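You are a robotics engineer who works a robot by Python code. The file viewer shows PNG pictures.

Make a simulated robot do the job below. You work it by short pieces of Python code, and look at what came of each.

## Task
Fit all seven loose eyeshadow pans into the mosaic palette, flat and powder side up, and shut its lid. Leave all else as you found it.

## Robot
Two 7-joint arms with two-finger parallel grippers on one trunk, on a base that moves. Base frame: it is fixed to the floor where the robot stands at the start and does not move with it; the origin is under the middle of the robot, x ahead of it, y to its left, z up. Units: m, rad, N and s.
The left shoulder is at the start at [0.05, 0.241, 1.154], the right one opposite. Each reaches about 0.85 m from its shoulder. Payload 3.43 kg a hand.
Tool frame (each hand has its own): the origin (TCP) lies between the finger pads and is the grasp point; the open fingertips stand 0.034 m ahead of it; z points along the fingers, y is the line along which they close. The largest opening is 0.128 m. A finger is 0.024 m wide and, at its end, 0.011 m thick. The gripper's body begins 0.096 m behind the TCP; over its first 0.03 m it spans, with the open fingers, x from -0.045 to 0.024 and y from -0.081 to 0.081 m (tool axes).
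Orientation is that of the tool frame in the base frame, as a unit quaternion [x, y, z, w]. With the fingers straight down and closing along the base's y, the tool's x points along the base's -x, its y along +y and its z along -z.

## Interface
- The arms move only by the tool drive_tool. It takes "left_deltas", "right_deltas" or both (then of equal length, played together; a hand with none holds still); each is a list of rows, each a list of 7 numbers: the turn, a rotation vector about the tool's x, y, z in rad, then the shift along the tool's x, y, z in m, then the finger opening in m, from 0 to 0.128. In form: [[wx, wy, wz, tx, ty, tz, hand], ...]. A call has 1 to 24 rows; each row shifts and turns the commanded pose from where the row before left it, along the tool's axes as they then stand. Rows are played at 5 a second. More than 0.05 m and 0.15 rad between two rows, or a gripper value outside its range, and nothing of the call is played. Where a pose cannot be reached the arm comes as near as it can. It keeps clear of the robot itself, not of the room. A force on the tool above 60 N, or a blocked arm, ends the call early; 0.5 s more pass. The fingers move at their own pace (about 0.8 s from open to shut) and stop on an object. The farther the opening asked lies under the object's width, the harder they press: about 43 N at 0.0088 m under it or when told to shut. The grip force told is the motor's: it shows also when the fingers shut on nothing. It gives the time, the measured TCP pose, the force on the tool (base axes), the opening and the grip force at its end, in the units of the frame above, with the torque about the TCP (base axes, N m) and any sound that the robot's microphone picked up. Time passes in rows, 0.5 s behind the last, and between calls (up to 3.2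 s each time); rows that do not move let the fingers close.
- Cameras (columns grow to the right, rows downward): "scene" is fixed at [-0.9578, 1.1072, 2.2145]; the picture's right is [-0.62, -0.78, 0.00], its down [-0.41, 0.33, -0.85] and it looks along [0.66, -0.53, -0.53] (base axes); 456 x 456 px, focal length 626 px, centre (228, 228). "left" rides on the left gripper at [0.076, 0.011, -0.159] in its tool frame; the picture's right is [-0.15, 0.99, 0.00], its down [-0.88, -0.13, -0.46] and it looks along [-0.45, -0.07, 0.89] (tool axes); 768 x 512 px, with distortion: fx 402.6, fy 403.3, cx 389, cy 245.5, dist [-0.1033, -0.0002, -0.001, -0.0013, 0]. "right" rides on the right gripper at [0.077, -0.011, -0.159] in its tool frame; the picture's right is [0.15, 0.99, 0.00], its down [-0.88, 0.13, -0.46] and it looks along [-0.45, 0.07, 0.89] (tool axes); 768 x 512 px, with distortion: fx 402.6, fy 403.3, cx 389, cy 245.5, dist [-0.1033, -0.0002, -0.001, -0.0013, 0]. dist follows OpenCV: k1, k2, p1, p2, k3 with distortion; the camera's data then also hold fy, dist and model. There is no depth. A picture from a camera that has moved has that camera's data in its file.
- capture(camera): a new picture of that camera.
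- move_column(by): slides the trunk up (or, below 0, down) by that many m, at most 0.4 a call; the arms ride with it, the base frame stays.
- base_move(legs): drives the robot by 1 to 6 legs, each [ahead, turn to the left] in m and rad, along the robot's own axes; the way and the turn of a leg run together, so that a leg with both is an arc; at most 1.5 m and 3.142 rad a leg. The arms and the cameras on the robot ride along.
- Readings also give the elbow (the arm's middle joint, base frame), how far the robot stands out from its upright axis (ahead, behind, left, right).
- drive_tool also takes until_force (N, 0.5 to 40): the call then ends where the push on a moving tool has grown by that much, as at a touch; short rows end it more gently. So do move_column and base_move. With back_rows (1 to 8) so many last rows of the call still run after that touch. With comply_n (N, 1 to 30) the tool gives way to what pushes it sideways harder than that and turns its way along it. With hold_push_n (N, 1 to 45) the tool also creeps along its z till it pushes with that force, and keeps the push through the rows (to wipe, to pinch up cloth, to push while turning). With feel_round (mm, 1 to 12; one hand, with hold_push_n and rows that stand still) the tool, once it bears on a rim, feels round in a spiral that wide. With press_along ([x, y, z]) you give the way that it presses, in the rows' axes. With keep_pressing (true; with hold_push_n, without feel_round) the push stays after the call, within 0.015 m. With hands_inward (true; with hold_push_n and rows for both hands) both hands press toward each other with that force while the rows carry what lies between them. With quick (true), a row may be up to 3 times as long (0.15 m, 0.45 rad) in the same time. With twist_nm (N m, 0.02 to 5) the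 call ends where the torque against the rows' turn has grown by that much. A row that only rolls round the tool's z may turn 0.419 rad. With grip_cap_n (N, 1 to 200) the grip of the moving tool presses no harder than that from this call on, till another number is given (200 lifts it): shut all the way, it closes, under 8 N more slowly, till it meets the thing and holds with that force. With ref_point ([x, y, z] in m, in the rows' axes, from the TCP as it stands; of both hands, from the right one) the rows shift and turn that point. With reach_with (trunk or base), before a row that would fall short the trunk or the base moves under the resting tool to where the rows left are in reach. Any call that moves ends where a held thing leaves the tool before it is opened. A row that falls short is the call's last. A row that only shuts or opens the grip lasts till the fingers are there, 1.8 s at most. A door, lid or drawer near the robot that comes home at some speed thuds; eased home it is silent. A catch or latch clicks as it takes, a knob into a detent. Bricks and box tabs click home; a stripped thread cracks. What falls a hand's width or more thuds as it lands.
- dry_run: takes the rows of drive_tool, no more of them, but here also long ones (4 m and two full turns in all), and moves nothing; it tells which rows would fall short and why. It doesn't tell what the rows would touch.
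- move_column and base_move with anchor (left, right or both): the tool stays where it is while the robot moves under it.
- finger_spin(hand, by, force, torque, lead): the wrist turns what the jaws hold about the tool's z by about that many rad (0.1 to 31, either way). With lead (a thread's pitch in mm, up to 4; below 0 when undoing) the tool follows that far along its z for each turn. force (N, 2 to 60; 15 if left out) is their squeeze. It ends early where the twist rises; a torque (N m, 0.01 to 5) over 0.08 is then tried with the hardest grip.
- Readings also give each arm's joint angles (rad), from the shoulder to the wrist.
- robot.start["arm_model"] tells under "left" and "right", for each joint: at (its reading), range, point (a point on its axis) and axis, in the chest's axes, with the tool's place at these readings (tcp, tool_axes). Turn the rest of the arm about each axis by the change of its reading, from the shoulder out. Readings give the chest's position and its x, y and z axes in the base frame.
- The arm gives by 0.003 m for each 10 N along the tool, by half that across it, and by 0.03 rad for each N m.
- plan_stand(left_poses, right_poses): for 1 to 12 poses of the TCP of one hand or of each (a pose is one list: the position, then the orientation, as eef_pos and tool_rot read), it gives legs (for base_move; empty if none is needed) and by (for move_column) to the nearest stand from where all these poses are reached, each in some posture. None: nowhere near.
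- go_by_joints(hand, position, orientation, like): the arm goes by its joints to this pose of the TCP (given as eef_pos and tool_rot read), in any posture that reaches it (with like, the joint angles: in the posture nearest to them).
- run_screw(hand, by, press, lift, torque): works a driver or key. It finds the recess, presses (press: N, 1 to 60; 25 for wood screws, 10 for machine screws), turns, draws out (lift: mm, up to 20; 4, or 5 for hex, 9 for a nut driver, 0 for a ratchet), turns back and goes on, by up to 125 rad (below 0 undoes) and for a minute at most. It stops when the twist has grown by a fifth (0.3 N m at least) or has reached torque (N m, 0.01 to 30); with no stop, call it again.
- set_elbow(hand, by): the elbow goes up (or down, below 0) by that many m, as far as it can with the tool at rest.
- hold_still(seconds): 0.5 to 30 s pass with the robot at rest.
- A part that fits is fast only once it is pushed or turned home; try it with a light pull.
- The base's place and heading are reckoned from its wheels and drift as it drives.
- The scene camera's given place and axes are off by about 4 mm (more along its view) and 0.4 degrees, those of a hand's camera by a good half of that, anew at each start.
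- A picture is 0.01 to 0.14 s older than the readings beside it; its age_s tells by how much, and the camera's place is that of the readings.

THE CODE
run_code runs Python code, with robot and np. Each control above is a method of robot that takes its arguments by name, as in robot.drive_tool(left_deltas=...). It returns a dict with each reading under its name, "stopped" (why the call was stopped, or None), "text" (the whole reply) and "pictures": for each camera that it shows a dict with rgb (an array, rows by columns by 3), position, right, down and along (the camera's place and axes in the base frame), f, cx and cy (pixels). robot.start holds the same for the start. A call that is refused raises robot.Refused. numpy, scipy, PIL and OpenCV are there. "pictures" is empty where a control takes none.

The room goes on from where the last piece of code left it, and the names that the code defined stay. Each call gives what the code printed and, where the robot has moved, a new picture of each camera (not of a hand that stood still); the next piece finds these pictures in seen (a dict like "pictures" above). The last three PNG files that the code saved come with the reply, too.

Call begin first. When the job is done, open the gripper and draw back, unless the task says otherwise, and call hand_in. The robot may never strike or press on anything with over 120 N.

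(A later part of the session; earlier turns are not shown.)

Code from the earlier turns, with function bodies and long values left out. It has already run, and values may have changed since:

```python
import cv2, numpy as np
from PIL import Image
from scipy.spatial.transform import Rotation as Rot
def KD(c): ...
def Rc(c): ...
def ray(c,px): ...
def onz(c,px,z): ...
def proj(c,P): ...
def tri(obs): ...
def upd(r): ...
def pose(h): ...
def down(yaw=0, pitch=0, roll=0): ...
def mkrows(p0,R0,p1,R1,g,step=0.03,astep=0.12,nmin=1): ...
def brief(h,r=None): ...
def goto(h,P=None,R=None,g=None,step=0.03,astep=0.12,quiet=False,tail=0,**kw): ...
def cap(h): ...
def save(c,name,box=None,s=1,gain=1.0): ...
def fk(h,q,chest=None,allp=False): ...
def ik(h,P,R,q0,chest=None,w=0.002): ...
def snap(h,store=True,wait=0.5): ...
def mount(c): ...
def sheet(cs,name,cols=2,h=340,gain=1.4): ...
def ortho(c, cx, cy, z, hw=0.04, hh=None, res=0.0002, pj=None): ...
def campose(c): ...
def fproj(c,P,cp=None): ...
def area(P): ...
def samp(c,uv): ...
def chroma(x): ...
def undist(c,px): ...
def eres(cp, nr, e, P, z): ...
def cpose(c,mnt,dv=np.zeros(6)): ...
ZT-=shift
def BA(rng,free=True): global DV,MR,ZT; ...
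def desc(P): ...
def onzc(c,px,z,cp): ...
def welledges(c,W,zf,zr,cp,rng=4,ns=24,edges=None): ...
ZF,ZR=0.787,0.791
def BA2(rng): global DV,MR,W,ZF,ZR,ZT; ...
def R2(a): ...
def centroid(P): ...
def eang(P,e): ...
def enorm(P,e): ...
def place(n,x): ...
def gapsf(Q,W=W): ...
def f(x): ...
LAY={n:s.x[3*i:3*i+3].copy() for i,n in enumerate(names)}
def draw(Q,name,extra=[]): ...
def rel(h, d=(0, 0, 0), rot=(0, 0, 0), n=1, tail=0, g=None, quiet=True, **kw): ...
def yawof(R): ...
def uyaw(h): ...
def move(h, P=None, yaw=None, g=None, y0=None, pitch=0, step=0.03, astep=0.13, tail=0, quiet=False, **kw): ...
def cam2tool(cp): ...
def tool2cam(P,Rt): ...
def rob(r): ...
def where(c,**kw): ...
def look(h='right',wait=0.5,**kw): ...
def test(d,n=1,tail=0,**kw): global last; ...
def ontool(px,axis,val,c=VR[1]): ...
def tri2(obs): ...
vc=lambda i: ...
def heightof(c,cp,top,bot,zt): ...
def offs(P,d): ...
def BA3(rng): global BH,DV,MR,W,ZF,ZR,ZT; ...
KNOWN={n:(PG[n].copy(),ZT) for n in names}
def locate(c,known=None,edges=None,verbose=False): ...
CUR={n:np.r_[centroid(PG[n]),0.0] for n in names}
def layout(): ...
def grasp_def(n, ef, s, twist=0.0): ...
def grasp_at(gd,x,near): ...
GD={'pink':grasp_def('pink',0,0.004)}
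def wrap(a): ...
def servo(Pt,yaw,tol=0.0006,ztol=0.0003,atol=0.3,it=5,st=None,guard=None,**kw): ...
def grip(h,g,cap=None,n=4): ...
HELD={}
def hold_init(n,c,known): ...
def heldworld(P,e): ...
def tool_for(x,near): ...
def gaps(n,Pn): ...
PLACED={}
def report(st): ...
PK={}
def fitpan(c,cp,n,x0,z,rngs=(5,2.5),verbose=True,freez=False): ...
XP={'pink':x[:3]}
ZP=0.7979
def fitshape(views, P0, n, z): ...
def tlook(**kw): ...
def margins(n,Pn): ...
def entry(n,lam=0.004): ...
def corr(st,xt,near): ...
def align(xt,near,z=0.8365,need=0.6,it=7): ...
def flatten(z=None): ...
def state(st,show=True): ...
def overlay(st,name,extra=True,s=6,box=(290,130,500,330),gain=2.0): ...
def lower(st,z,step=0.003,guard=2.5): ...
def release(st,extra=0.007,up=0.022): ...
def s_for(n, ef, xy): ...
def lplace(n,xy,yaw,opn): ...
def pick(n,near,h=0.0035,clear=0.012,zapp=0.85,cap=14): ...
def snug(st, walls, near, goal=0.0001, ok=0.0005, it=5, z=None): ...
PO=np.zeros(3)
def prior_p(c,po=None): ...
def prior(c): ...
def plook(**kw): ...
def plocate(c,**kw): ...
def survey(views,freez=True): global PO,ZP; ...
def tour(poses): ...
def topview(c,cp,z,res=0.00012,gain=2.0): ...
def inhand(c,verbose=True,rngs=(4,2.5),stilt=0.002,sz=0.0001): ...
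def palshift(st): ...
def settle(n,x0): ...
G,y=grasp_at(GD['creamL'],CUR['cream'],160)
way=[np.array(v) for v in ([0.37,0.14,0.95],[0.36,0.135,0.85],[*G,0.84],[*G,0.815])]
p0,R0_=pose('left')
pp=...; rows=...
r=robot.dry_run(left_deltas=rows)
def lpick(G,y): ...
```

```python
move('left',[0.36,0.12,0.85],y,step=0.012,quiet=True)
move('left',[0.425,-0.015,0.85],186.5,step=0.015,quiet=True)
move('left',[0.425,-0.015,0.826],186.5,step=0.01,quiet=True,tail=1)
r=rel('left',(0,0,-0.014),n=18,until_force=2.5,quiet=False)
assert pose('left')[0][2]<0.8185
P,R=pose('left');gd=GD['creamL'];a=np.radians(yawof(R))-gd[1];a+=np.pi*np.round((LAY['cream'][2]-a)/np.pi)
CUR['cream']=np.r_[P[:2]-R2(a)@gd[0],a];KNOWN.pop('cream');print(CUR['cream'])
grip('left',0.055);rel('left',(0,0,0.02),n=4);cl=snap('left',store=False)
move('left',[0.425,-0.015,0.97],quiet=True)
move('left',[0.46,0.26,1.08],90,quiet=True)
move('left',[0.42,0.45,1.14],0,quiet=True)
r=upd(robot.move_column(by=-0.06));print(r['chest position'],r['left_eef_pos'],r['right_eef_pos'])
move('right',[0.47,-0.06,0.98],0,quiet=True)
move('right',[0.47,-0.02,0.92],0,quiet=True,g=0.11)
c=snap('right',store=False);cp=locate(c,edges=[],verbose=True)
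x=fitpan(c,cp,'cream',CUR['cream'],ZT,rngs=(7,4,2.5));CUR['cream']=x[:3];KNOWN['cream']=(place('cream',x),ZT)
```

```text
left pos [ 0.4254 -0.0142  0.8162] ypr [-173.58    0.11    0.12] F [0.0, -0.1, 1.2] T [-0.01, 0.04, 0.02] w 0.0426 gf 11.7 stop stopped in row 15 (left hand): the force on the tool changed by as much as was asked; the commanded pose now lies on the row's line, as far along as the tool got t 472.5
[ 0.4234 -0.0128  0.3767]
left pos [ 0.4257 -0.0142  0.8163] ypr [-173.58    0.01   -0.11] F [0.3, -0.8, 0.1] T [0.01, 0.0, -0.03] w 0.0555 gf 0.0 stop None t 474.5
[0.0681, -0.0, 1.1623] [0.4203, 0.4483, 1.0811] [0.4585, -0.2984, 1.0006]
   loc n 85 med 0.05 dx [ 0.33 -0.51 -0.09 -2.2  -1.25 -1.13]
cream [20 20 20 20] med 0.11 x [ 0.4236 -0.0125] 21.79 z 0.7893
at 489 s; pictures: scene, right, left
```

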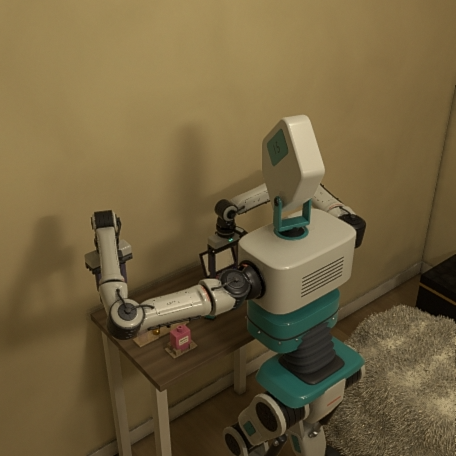

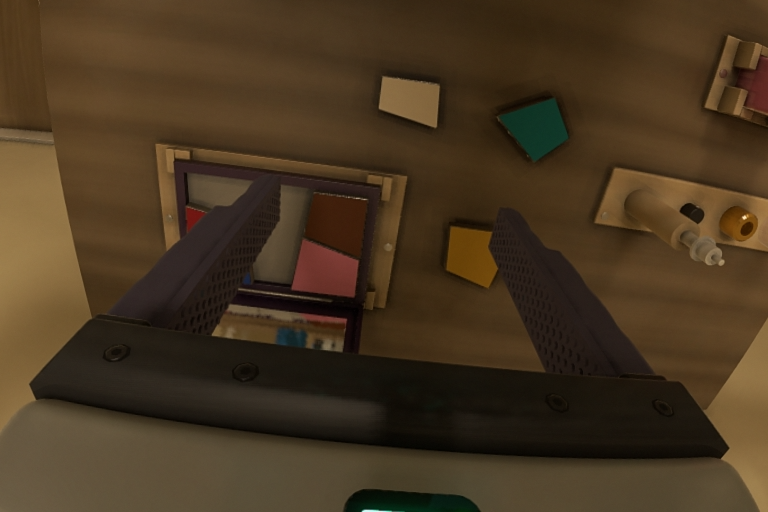

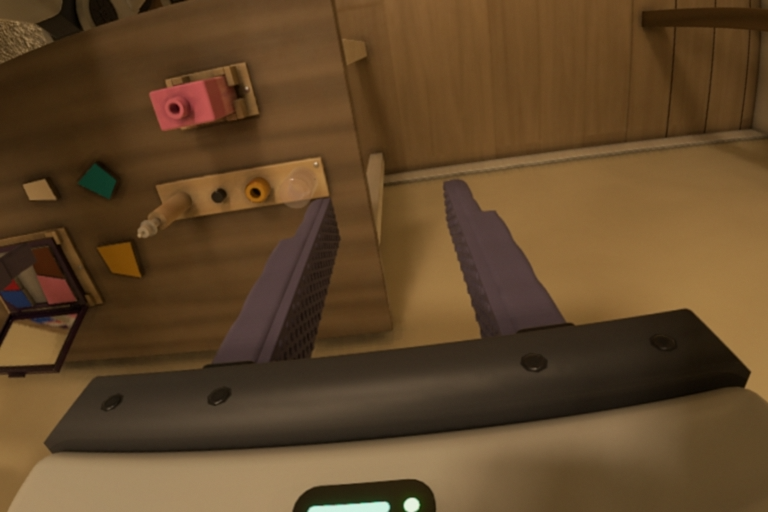

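```python
GD['cream']=grasp_def('cream',2,s_for('cream',2,(0.504,-0.15)))
cC=pick('cream',0)
xe=entry('cream',lam=0.006);G,y=tool_for(xe,0);print(G,y)
move('right',[*G,0.848],y,quiet=True,step=0.02,tail=1)
st=plook(verbose=True)
st=align(xe,0,z=0.8365,need=0.55);overlay(st,'a.png')
```

```text
cream [20 20 20 20] med 0.16 x [ 0.4237 -0.0126] 21.63 z 0.7893
servo 2 err mm [ 0.31  0.42 -0.67] ypr err [-0.19  0.04 -0.07] F [-0.1, 0.1, 0.1]
servo 2 err mm [-0.18 -0.63  0.15] ypr err [-0.19  0.03 -0.01] F [0.4, 0.6, -0.7]
right pos [ 0.4185 -0.014   0.8178] ypr [-0.34  0.    0.  ] F [0.0, 0.5, -1.2] T [-0.04, 0.01, 0.02] w 0.0425 gf 13.1 stop None t 503.1
inhand [ 8 20 20 20] edge res [-0.19  0.06 -0.28  0.06] d mm [ 0.36 -0.81 -0.01] deg [ 0.08 -0.2   1.05] t [-0.0059  0.0005  0.028 ]
width 0.0425 expected 0.04297010729581344
entry offset [ 0.91  2.83 -0.04] margins [3.28 3.26 1.69 1.56 1.38 2.25]
[ 0.5051 -0.1478] 0.7184903507300593
   loc n 170 med 0.19 dx [ 0.25  0.02  0.08  0.3   0.01 -0.51]
z 0.8354 top [9.6 9.5 9.5 9.5] margins [2.84 2.86 0.5  0.43 2.41 3.35] F [-0.6, 0.7, -1.4]
z 0.8361 top [10.2 10.2 10.1 10.1] margins [ 2.16  2.2   3.01  2.98 -0.22  0.77] F [0.8, 0.5, -0.7]
z 0.8364 top [10.6 10.5 10.5 10.5] margins [4.82 4.84 1.4  1.34 1.89 2.82] F [-0.2, 0.6, 0.0]
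at 514 s; pictures: scene, right, b.png, a.png
```

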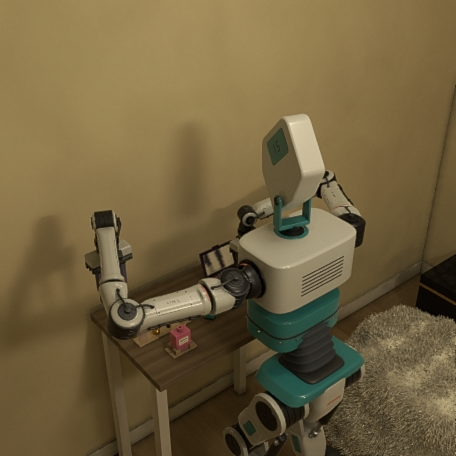

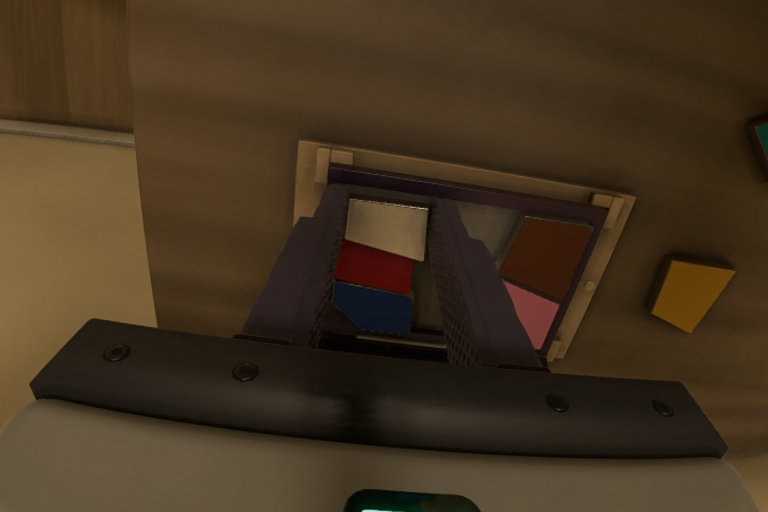

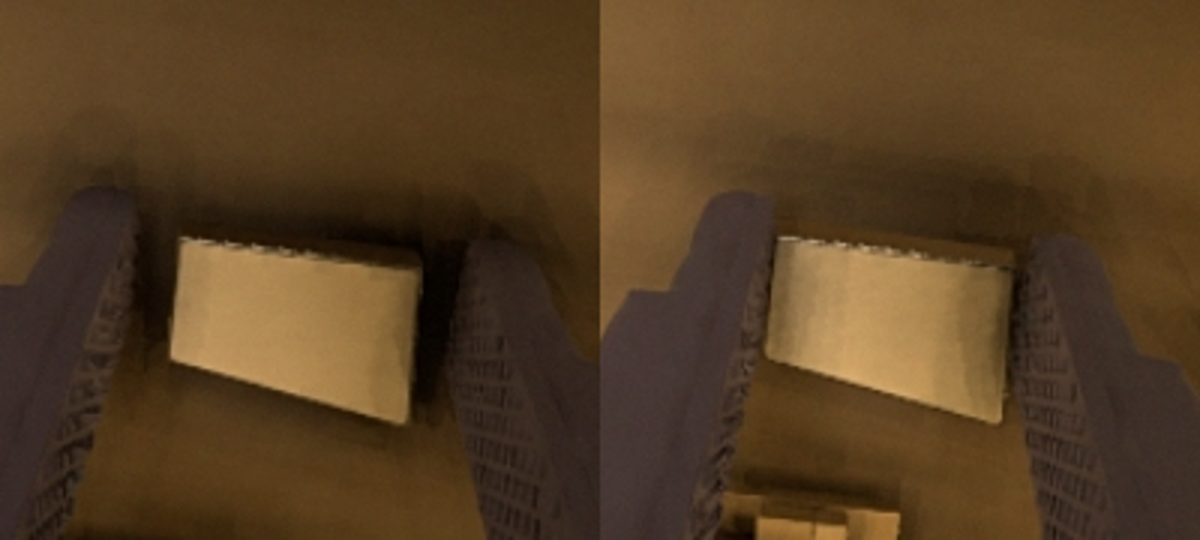

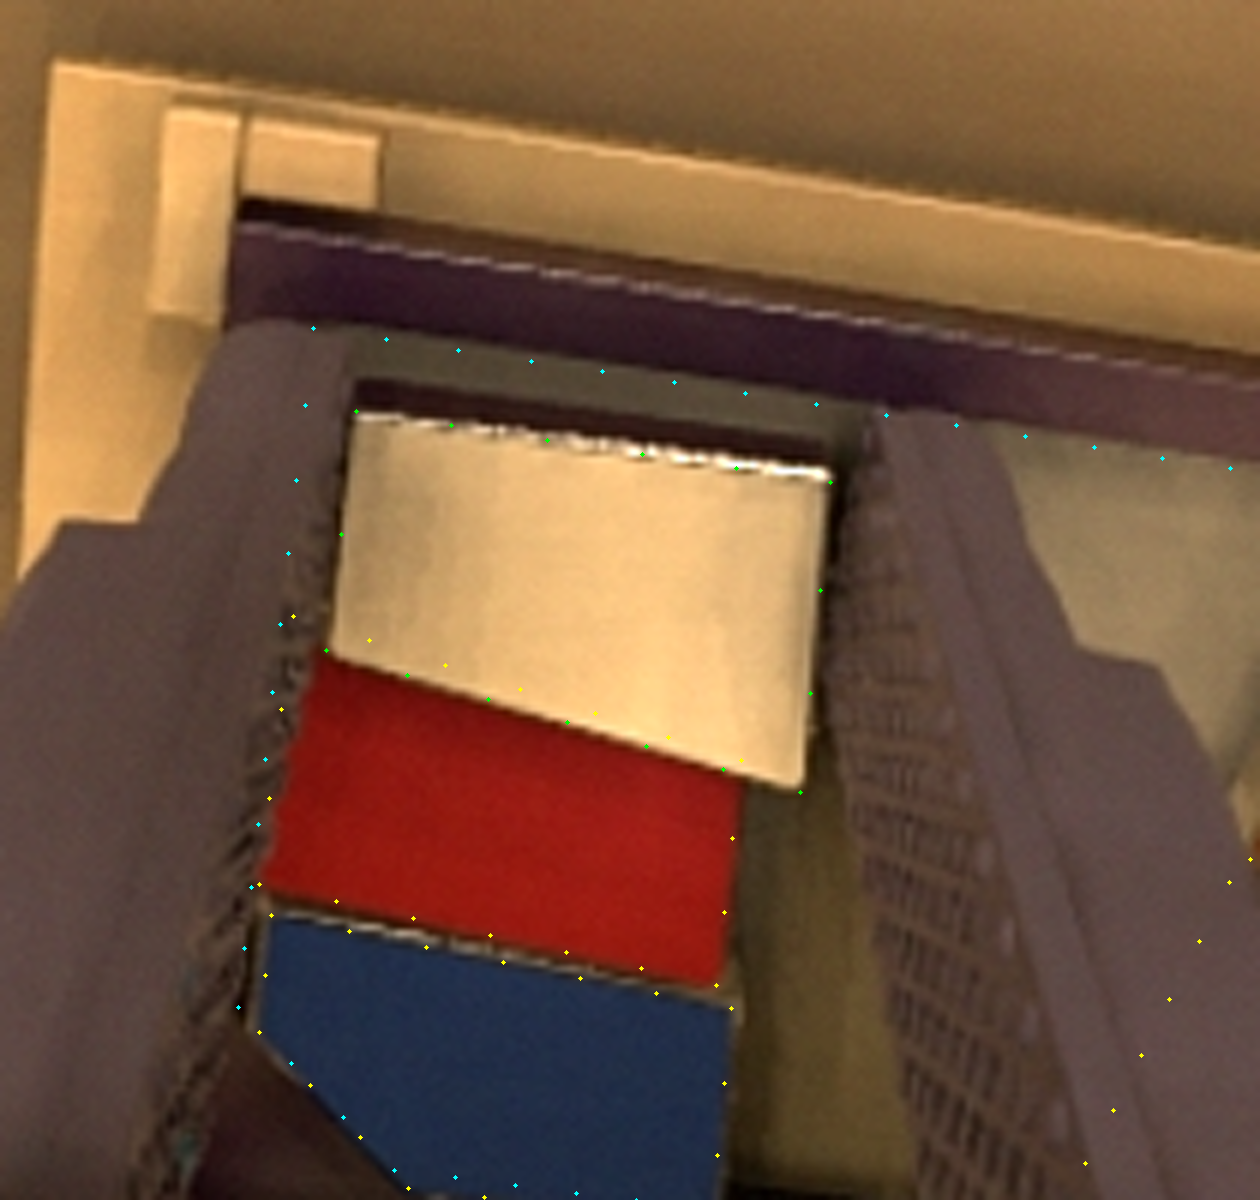

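```python
HELD['R']=Rot.from_rotvec([0,0,np.radians(-0.9)])*HELD['R'];state(st)
st=lower(st,0.8284,step=0.0028)
overlay(st,'b.png')
if st[1][2]<0.8292:
    st=snug(st,[0,1,2,3],0,goal=0.0004,ok=0.0009,z=0.8284,it=4)
overlay(st,'a.png')
```

```text
z 0.8364 top [10.6 10.5 10.5 10.5] margins [4.61 4.98 1.11 1.69 1.58 3.17] F [-0.2, 0.6, 0.0]
z 0.8344 top [8.6 8.5 8.5 8.5] margins [4.18 4.54 1.4  1.96 1.23 2.82] F [-1.5, -0.5, 0.5]
z 0.8306 top [4.8 4.8 4.7 4.7] margins [2.63 2.98 1.57 2.11 0.78 2.4 ] F [-0.1, 0.5, -0.1]
z 0.8286 top [2.7 2.7 2.6 2.6] margins [3.   3.35 1.34 1.89 1.07 2.69] F [0.8, 0.7, 0.3]
z 0.8286 top [2.7 2.7 2.6 2.6] margins [1.52 1.48 1.77 1.62 0.98 1.83] F [0.6, 0.0, -1.0]
z 0.8280 top [2.2 2.2 2.1 2.1] margins [ 0.18  0.15 -0.27 -0.41  2.72  3.58] F [-0.6, 1.6, -0.3]
at 523 s; pictures: scene, right, b.png, a.png
```

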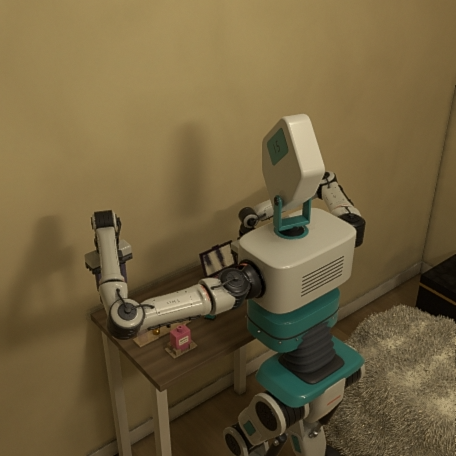

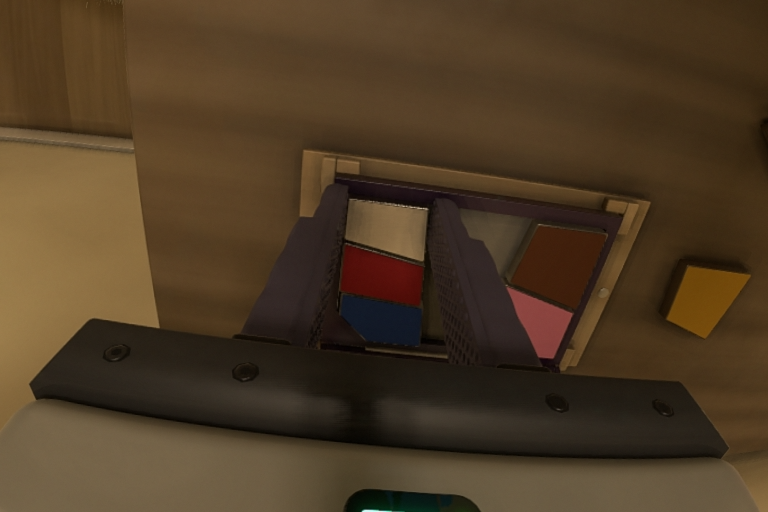

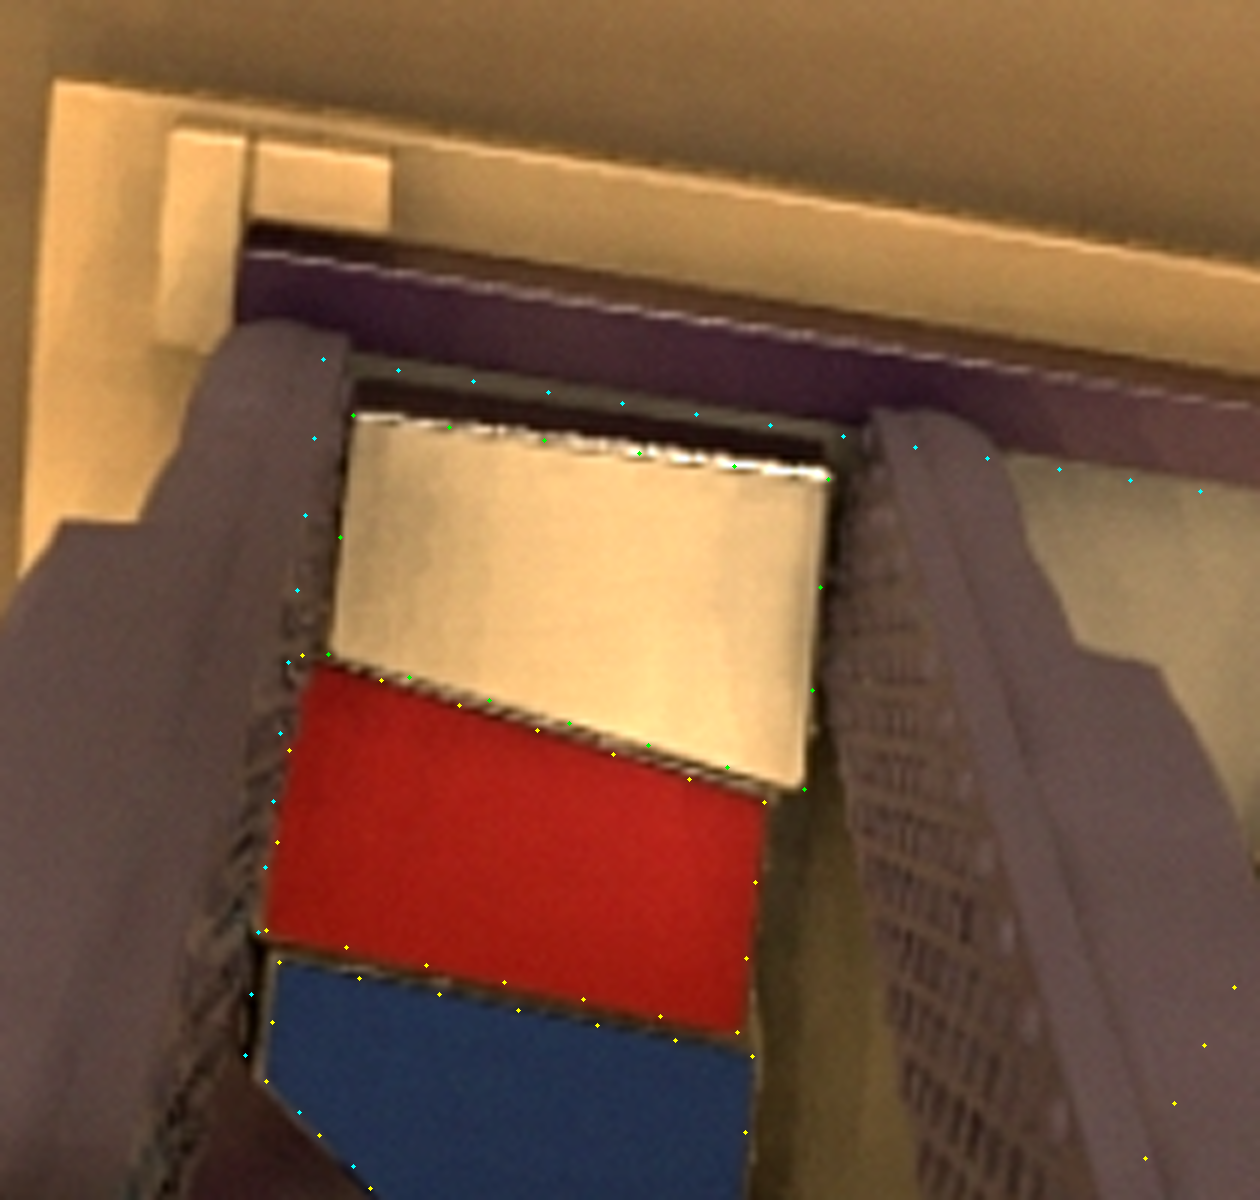

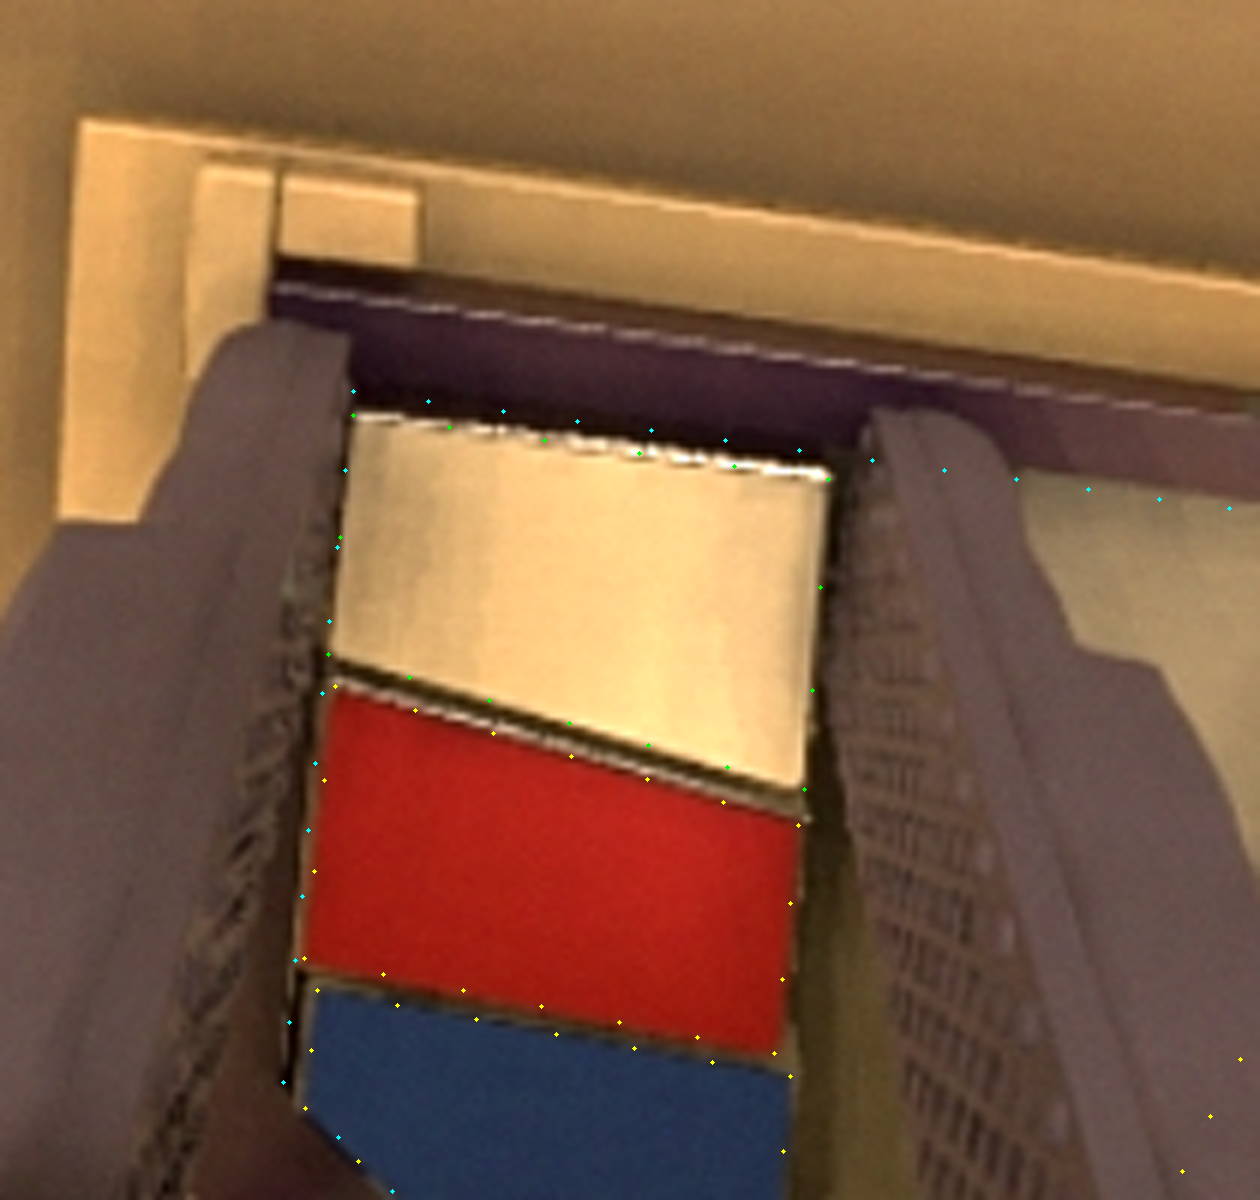

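```python
release(st);PK['cream']=(PLACED['cream'],ZP)
Pb=PLACED['blue'];print(Pb)
mid=Pb[1]+(Pb[2]-Pb[1])*((Pb[1][0]-0.567)/(Pb[1][0]-Pb[2][0]));nb=enorm(Pb,1);print(mid,nb)
T0=mid+nb*(0.011+0.006)
move('right',[T0[0]-0.02,T0[1],0.852],6,g=0.0,quiet=True,step=0.015)
grip('right',0.0,cap=10)
move('right',[*T0,0.838],6,quiet=True,step=0.005)
st=servo([*T0,0.835],6,tol=0.0012,ztol=0.001,atol=0.6,st=None if False else plook(),known=PK)
r=rel('right',(0,0,0.8252-st[1][2]),n=12,until_force=3,quiet=False)
st=plook(verbose=True);print(st[1],st[2]);overlay(st,'a.png',box=(200,100,560,330),s=3.5)
```

```text
right pos [ 0.5039 -0.1521  0.8281] ypr [-0.11  0.11  0.11] F [0.4, 0.1, -0.3] T [-0.01, 0.01, -0.01] w 0.0493 gf 0.1 stop None t 524.8
[[ 0.5849 -0.1529]
 [ 0.585  -0.1213]
 [ 0.5578 -0.1242]
 [ 0.5541 -0.17  ]
 [ 0.5679 -0.17  ]]
[ 0.567  -0.1233] [-0.1062  0.9943]
right pos [ 0.5449 -0.1081  0.8514] ypr [6.19 0.1  0.23] F [-0.2, -0.2, 0.0] T [-0.03, 0.01, -0.02] w 0.0 gf 23.9 stop None t 529.8
servo 1 err mm [-0.28 -0.1  -0.03] ypr err [-0.24 -0.05 -0.05] F [-0.3, -0.4, 0.1]
right pos [ 0.5655 -0.1074  0.8279] ypr [ 5.73 -0.11 -0.12] F [-1.2, 0.8, -0.3] T [-0.01, -0.02, 0.01] w 0.0 gf 23.8 stop None t 535.3
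   loc n 262 med 0.24 dx [-0.02 -0.06 -0.45 -0.24  1.11 -1.17]
[ 0.5642 -0.1064  0.8268] [ 5.696 -0.07  -0.133]
at 536 s; pictures: scene, right, a.png
```

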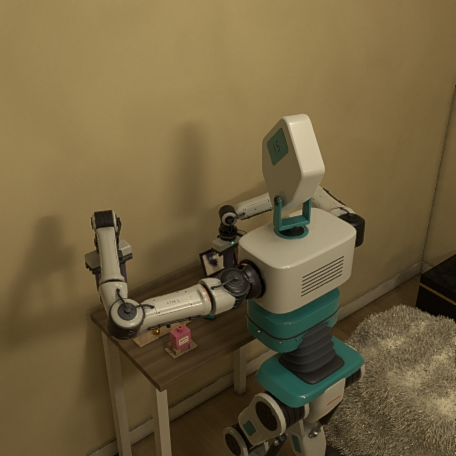

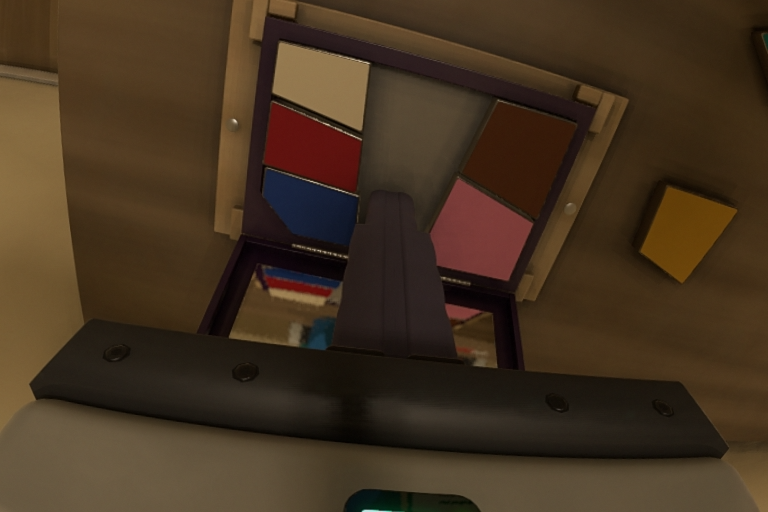

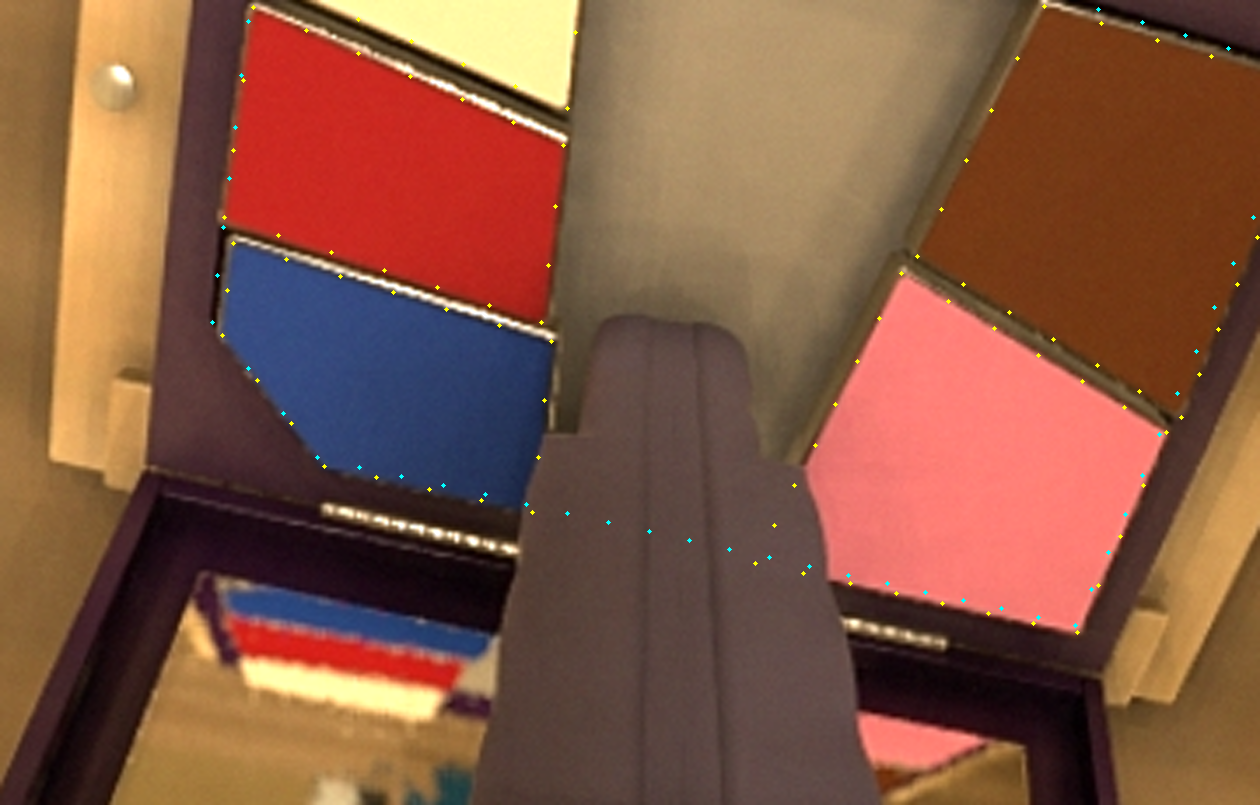

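```python
r=rel('right',(0,0,-0.0016),n=3,until_force=3)
r=rel('right',(*(-nb*0.011),0),n=22,until_force=3,quiet=False)
PKb=PK.pop('blue');st=plook(verbose=True);print(st[1],st[2])
rel('right',(*(nb*0.005),0),n=3);rel('right',(-0.003,0,0.03),n=6)
cp=plocate(st[0]);x=fitpan(st[0],cp,'blue',XP['blue']+[0,-0.0015,0],ZP);XP['blue']=x[:3]
SV=tour([(0,[0.565,-0.10,0.87]),(-90,[0.53,-0.14,0.93]),(-180,[0.50,-0.10,0.90])])
cps=survey(SV)
Image.fromarray(topview(SV[0],cps[0],ZR)).save('a.png')
```

```text
right pos [ 0.5673 -0.1139  0.825 ] ypr [ 5.85 -0.11 -0.12] F [-0.6, 1.3, -0.2] T [0.09, 0.01, 0.02] w 0.0 gf 23.6 stop stopped in row 19 (right hand): the force on the tool changed by as much as was asked; the commanded pose now lies on the row's line, as far along as the tool got t 541.2
   loc n 208 med 0.28 dx [ 0.4  -0.07 -0.75 -0.64  0.03 -2.4 ]
[ 0.5662 -0.1132  0.8239] [ 5.7483 -0.1322 -0.1229]
blue [17 10 20 20 20] med 0.18 x [ 0.5688 -0.1468] -13.49 z 0.7979
survey med 0.12 well pts [24, 26, 23] PO mm/mrad [ 0.87 -2.25  1.86]
pink z 0.7980 margins [-1.46 -1.45  0.29  0.27  1.94  1.97]
brown z 0.7969 margins [ 1.3   0.98 -2.75 -2.45  1.97  1.94]
blue z 0.7982 margins [2.54 2.52 1.55 1.54 2.61 2.68 1.56 1.29]
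red z 0.7977 margins [2.49 2.88 1.29 1.56 2.13 2.66]
cream z 0.7974 margins [ 2.33  2.18  0.04 -0.32  2.68  2.14]
at 552 s; pictures: scene, right, a.png
```

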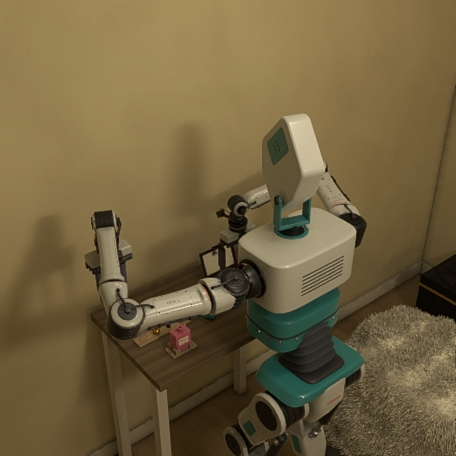

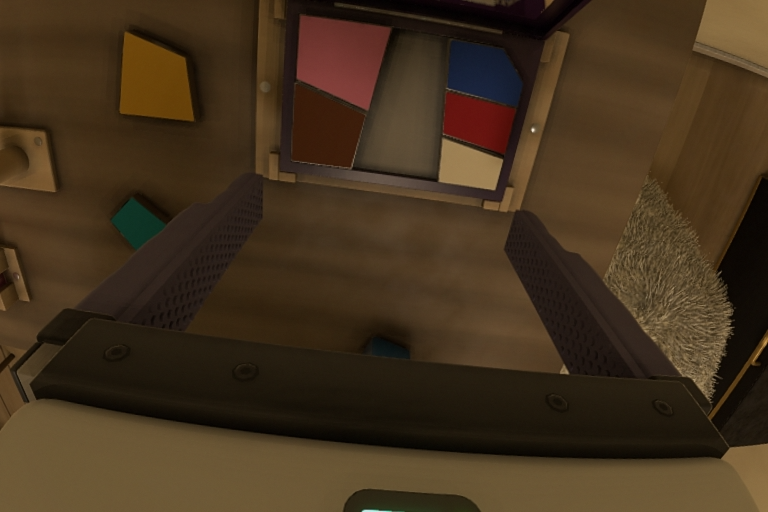

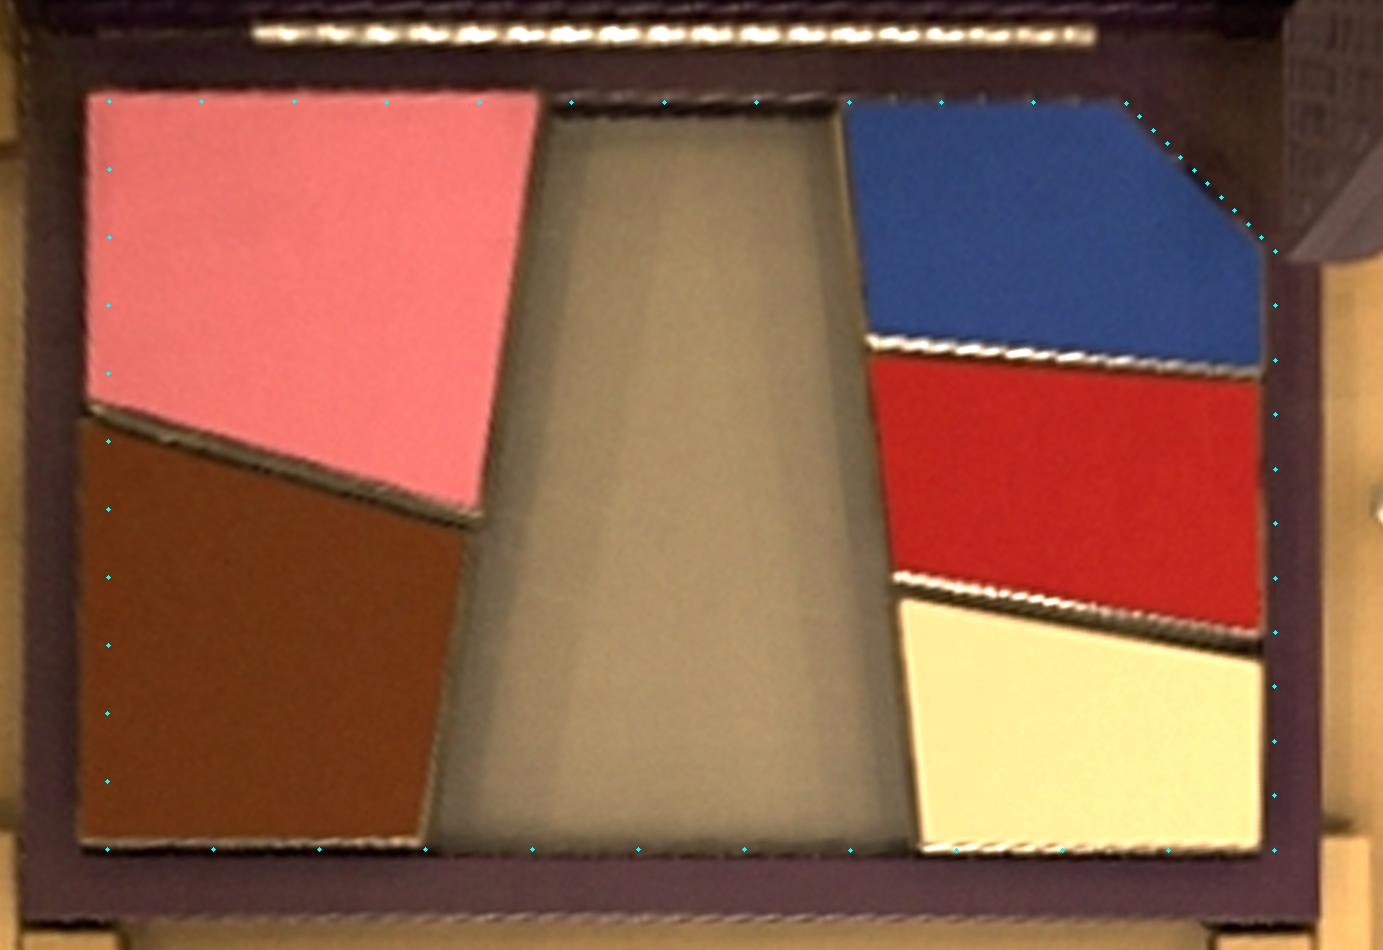

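```python
dy=-0.00213
for n in XP: XP[n]=XP[n]+[0,dy,0]
PO=PO+[0,-dy,0]
welledges_all=welledges
def welledges(c,W,zf,zr,cp,rng=4,ns=24,edges=None):
    E=welledges_all(c,W,zf,zr,cp,rng,ns,edges=[1,3] if edges is None else edges)
    if len(E)==0: return E
    P=onzc(c,E[:,2:],zf,cp);keep=np.where(E[:,0]==3,(P[:,1]<-0.078)&(P[:,1]>-0.126),(P[:,1]<-0.092)&(P[:,1]>-0.118))
    return E[keep]
survey_free=survey
def survey(views,anchor='pink'):
    global PO
    y0=XP[anchor][1];cps=survey_free(views);d=y0-XP[anchor][1]
    for n in XP: XP[n]=XP[n]+[0,d,0];PLACED[n]=place(n,XP[n]);PK[n]=(PLACED[n],ZP)
    PO=PO-[0,d,0];print('re-anchored by',round(d*1000,2))
    for n in XP: print(n,np.round(margins(n,PLACED[n])*1000,2))
    return [(t+[0,d,0],R) for t,R in cps]
cps=survey(SV);Image.fromarray(topview(SV[0],cps[0],ZR)).save('a.png')
xe=entry('teal',lam=0.003)
GD['teal']=grasp_def('teal',3,s_for('teal',3,(0.559,-0.106)))
print(GD['teal'],grasp_at(GD['teal'],LAY['teal'],0),grasp_at(GD['teal'],CUR['teal'],-130),place('teal',LAY['teal']))
```

```text
survey med 0.11 well pts [9, 13, 10] PO mm/mrad [ 0.81 -0.13  2.05]
pink z 0.7981 margins [0.7  0.7  0.25 0.23 1.93 1.95]
brown z 0.7970 margins [ 1.35  1.04 -0.6  -0.3   1.94  1.93]
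blue z 0.7984 margins [1.05 1.01 1.56 1.51 0.5  0.56 1.56 1.26]
red z 0.7979 margins [0.38 0.76 1.26 1.56 2.12 2.65]
cream z 0.7975 margins [ 0.24  0.08  0.08 -0.3   2.66  2.13]
re-anchored by 0.03
pink [0.67 0.67 0.25 0.23 1.93 1.95]
brown [ 1.35  1.04 -0.63 -0.32  1.94  1.93]
blue [1.07 1.03 1.56 1.51 0.53 0.59 1.56 1.26]
red [0.41 0.79 1.26 1.56 2.12 2.65]
cream [ 0.27  0.1   0.08 -0.3   2.66  2.13]
entry offset [-2.61  0.28 -0.01] margins [3.31 3.33 2.71 2.87 2.49 2.18 2.54 2.51]
(array([-0.0057, -0.0027]), np.float64(0.9134869578203465), np.float64(0.03900523325616985)) (array([ 0.5587, -0.1033]), np.float64(6.354612176721845)) (array([0.4227, 0.079 ]), np.float64(-127.66105267664909)) [[ 0.5848 -0.1195]
 [ 0.5848 -0.0901]
 [ 0.5532 -0.0849]
 [ 0.5401 -0.1244]]
at 552 s; pictures: a.png
```

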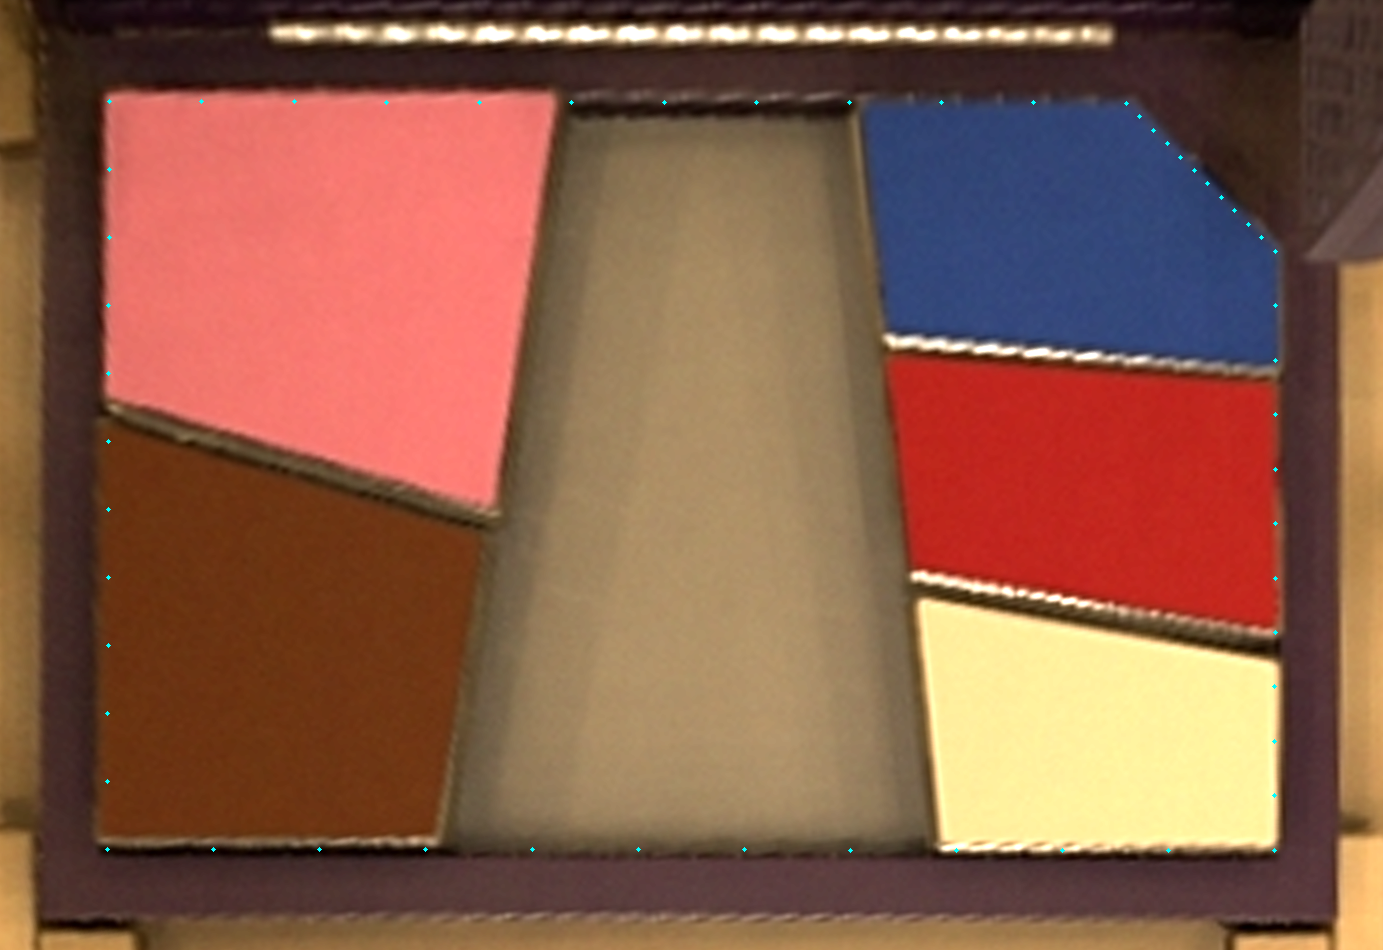

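```python
move('right',[0.45,0.02,0.93],-130,quiet=True)
cT=pick('teal',-130,h=0.0043)
xe=entry('teal',lam=0.003);G,y=tool_for(xe,-180);print(G,y)
```

```text
teal [20 20 20 20] med 0.09 x [0.4284 0.0816] -0.09 z 0.7893
servo 1 err mm [-0.43  0.94  0.15] ypr err [ 0.02 -0.34 -0.02] F [-0.3, -0.5, 0.6]
servo 5 err mm [-0.9   0.57  0.06] ypr err [ 0.05 -0.26  0.07] F [0.2, -0.2, 0.9]
right pos [0.4217 0.0798 0.8185] ypr [-127.64   -0.26    0.  ] F [0.3, 0.6, 1.1] T [0.04, 0.02, -0.03] w 0.0386 gf 12.4 stop None t 571.0
inhand [20 18 20 15] edge res [-0.02 -0.27 -0.03 -0.7 ] d mm [ 0.14 -1.27  0.01] deg [-0.02  0.15 -0.11] t [0.006  0.0027 0.0288]
width 0.0386 expected 0.03900523325616985
entry offset [-2.61  0.28 -0.01] margins [3.31 3.33 2.71 2.87 2.49 2.18 2.54 2.51]
[ 0.5557 -0.1033] -173.7168425341929
at 573 s; pictures: scene, right, b.png
```

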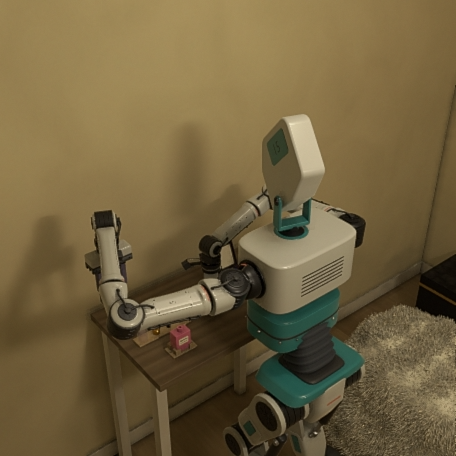

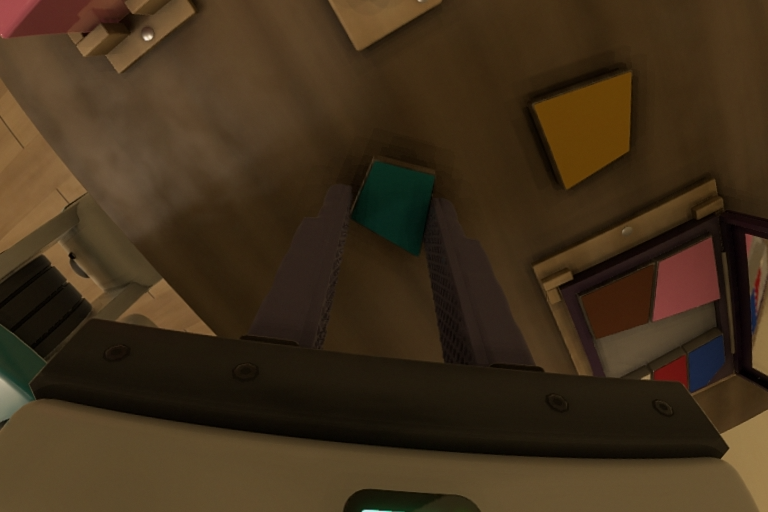

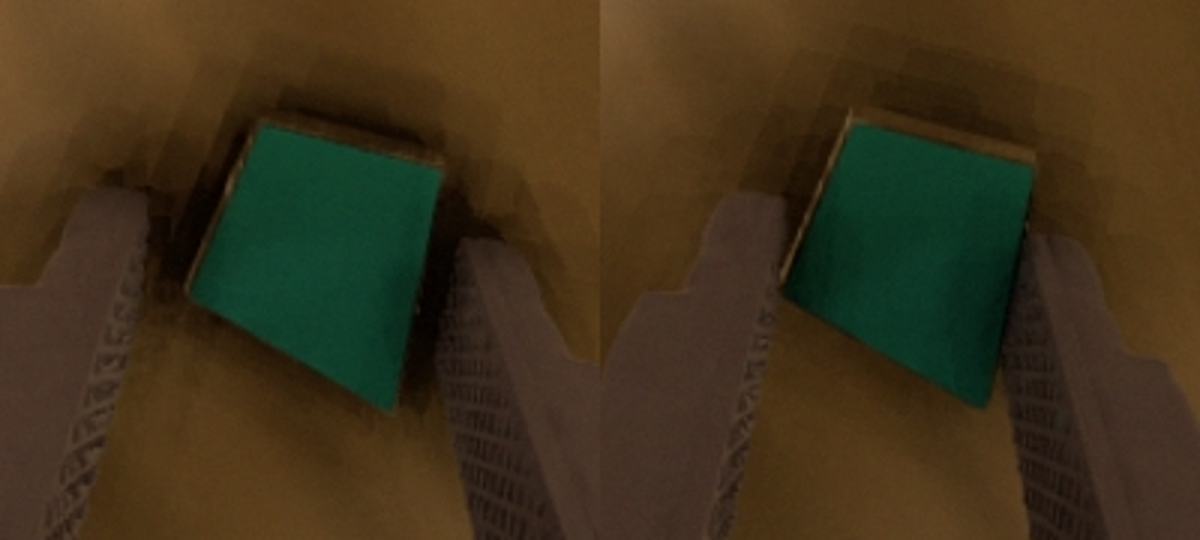

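```python
move('right',[0.46,-0.04,0.87],y,quiet=True,step=0.015)
move('right',[G[0]-0.02,G[1],0.86],y,quiet=True,step=0.015)
move('right',[*G,0.848],y,quiet=True,step=0.005,tail=1)
st=plook(verbose=True);state(st)
st=align(xe,-180,z=0.8375,need=0.6);overlay(st,'a.png',box=(260,110,530,330),s=5)
```

```text
loc n 127 med 0.71 dx [-0.65 -0.03 -0.52  0.27  1.15 -0.74]
z 0.8482 top [21.5 21.6 21.4 21.2] margins [5.25 5.41 2.36 2.63 3.24 3.08 2.1  2.17] F [-0.5, 0.6, -0.3]
z 0.8371 top [10.4 10.5 10.4 10.1] margins [2.58 2.45 1.98 1.99 3.16 2.67 1.9  1.78] F [0.2, -0.3, -1.1]
at 582 s; pictures: scene, right, a.png
```

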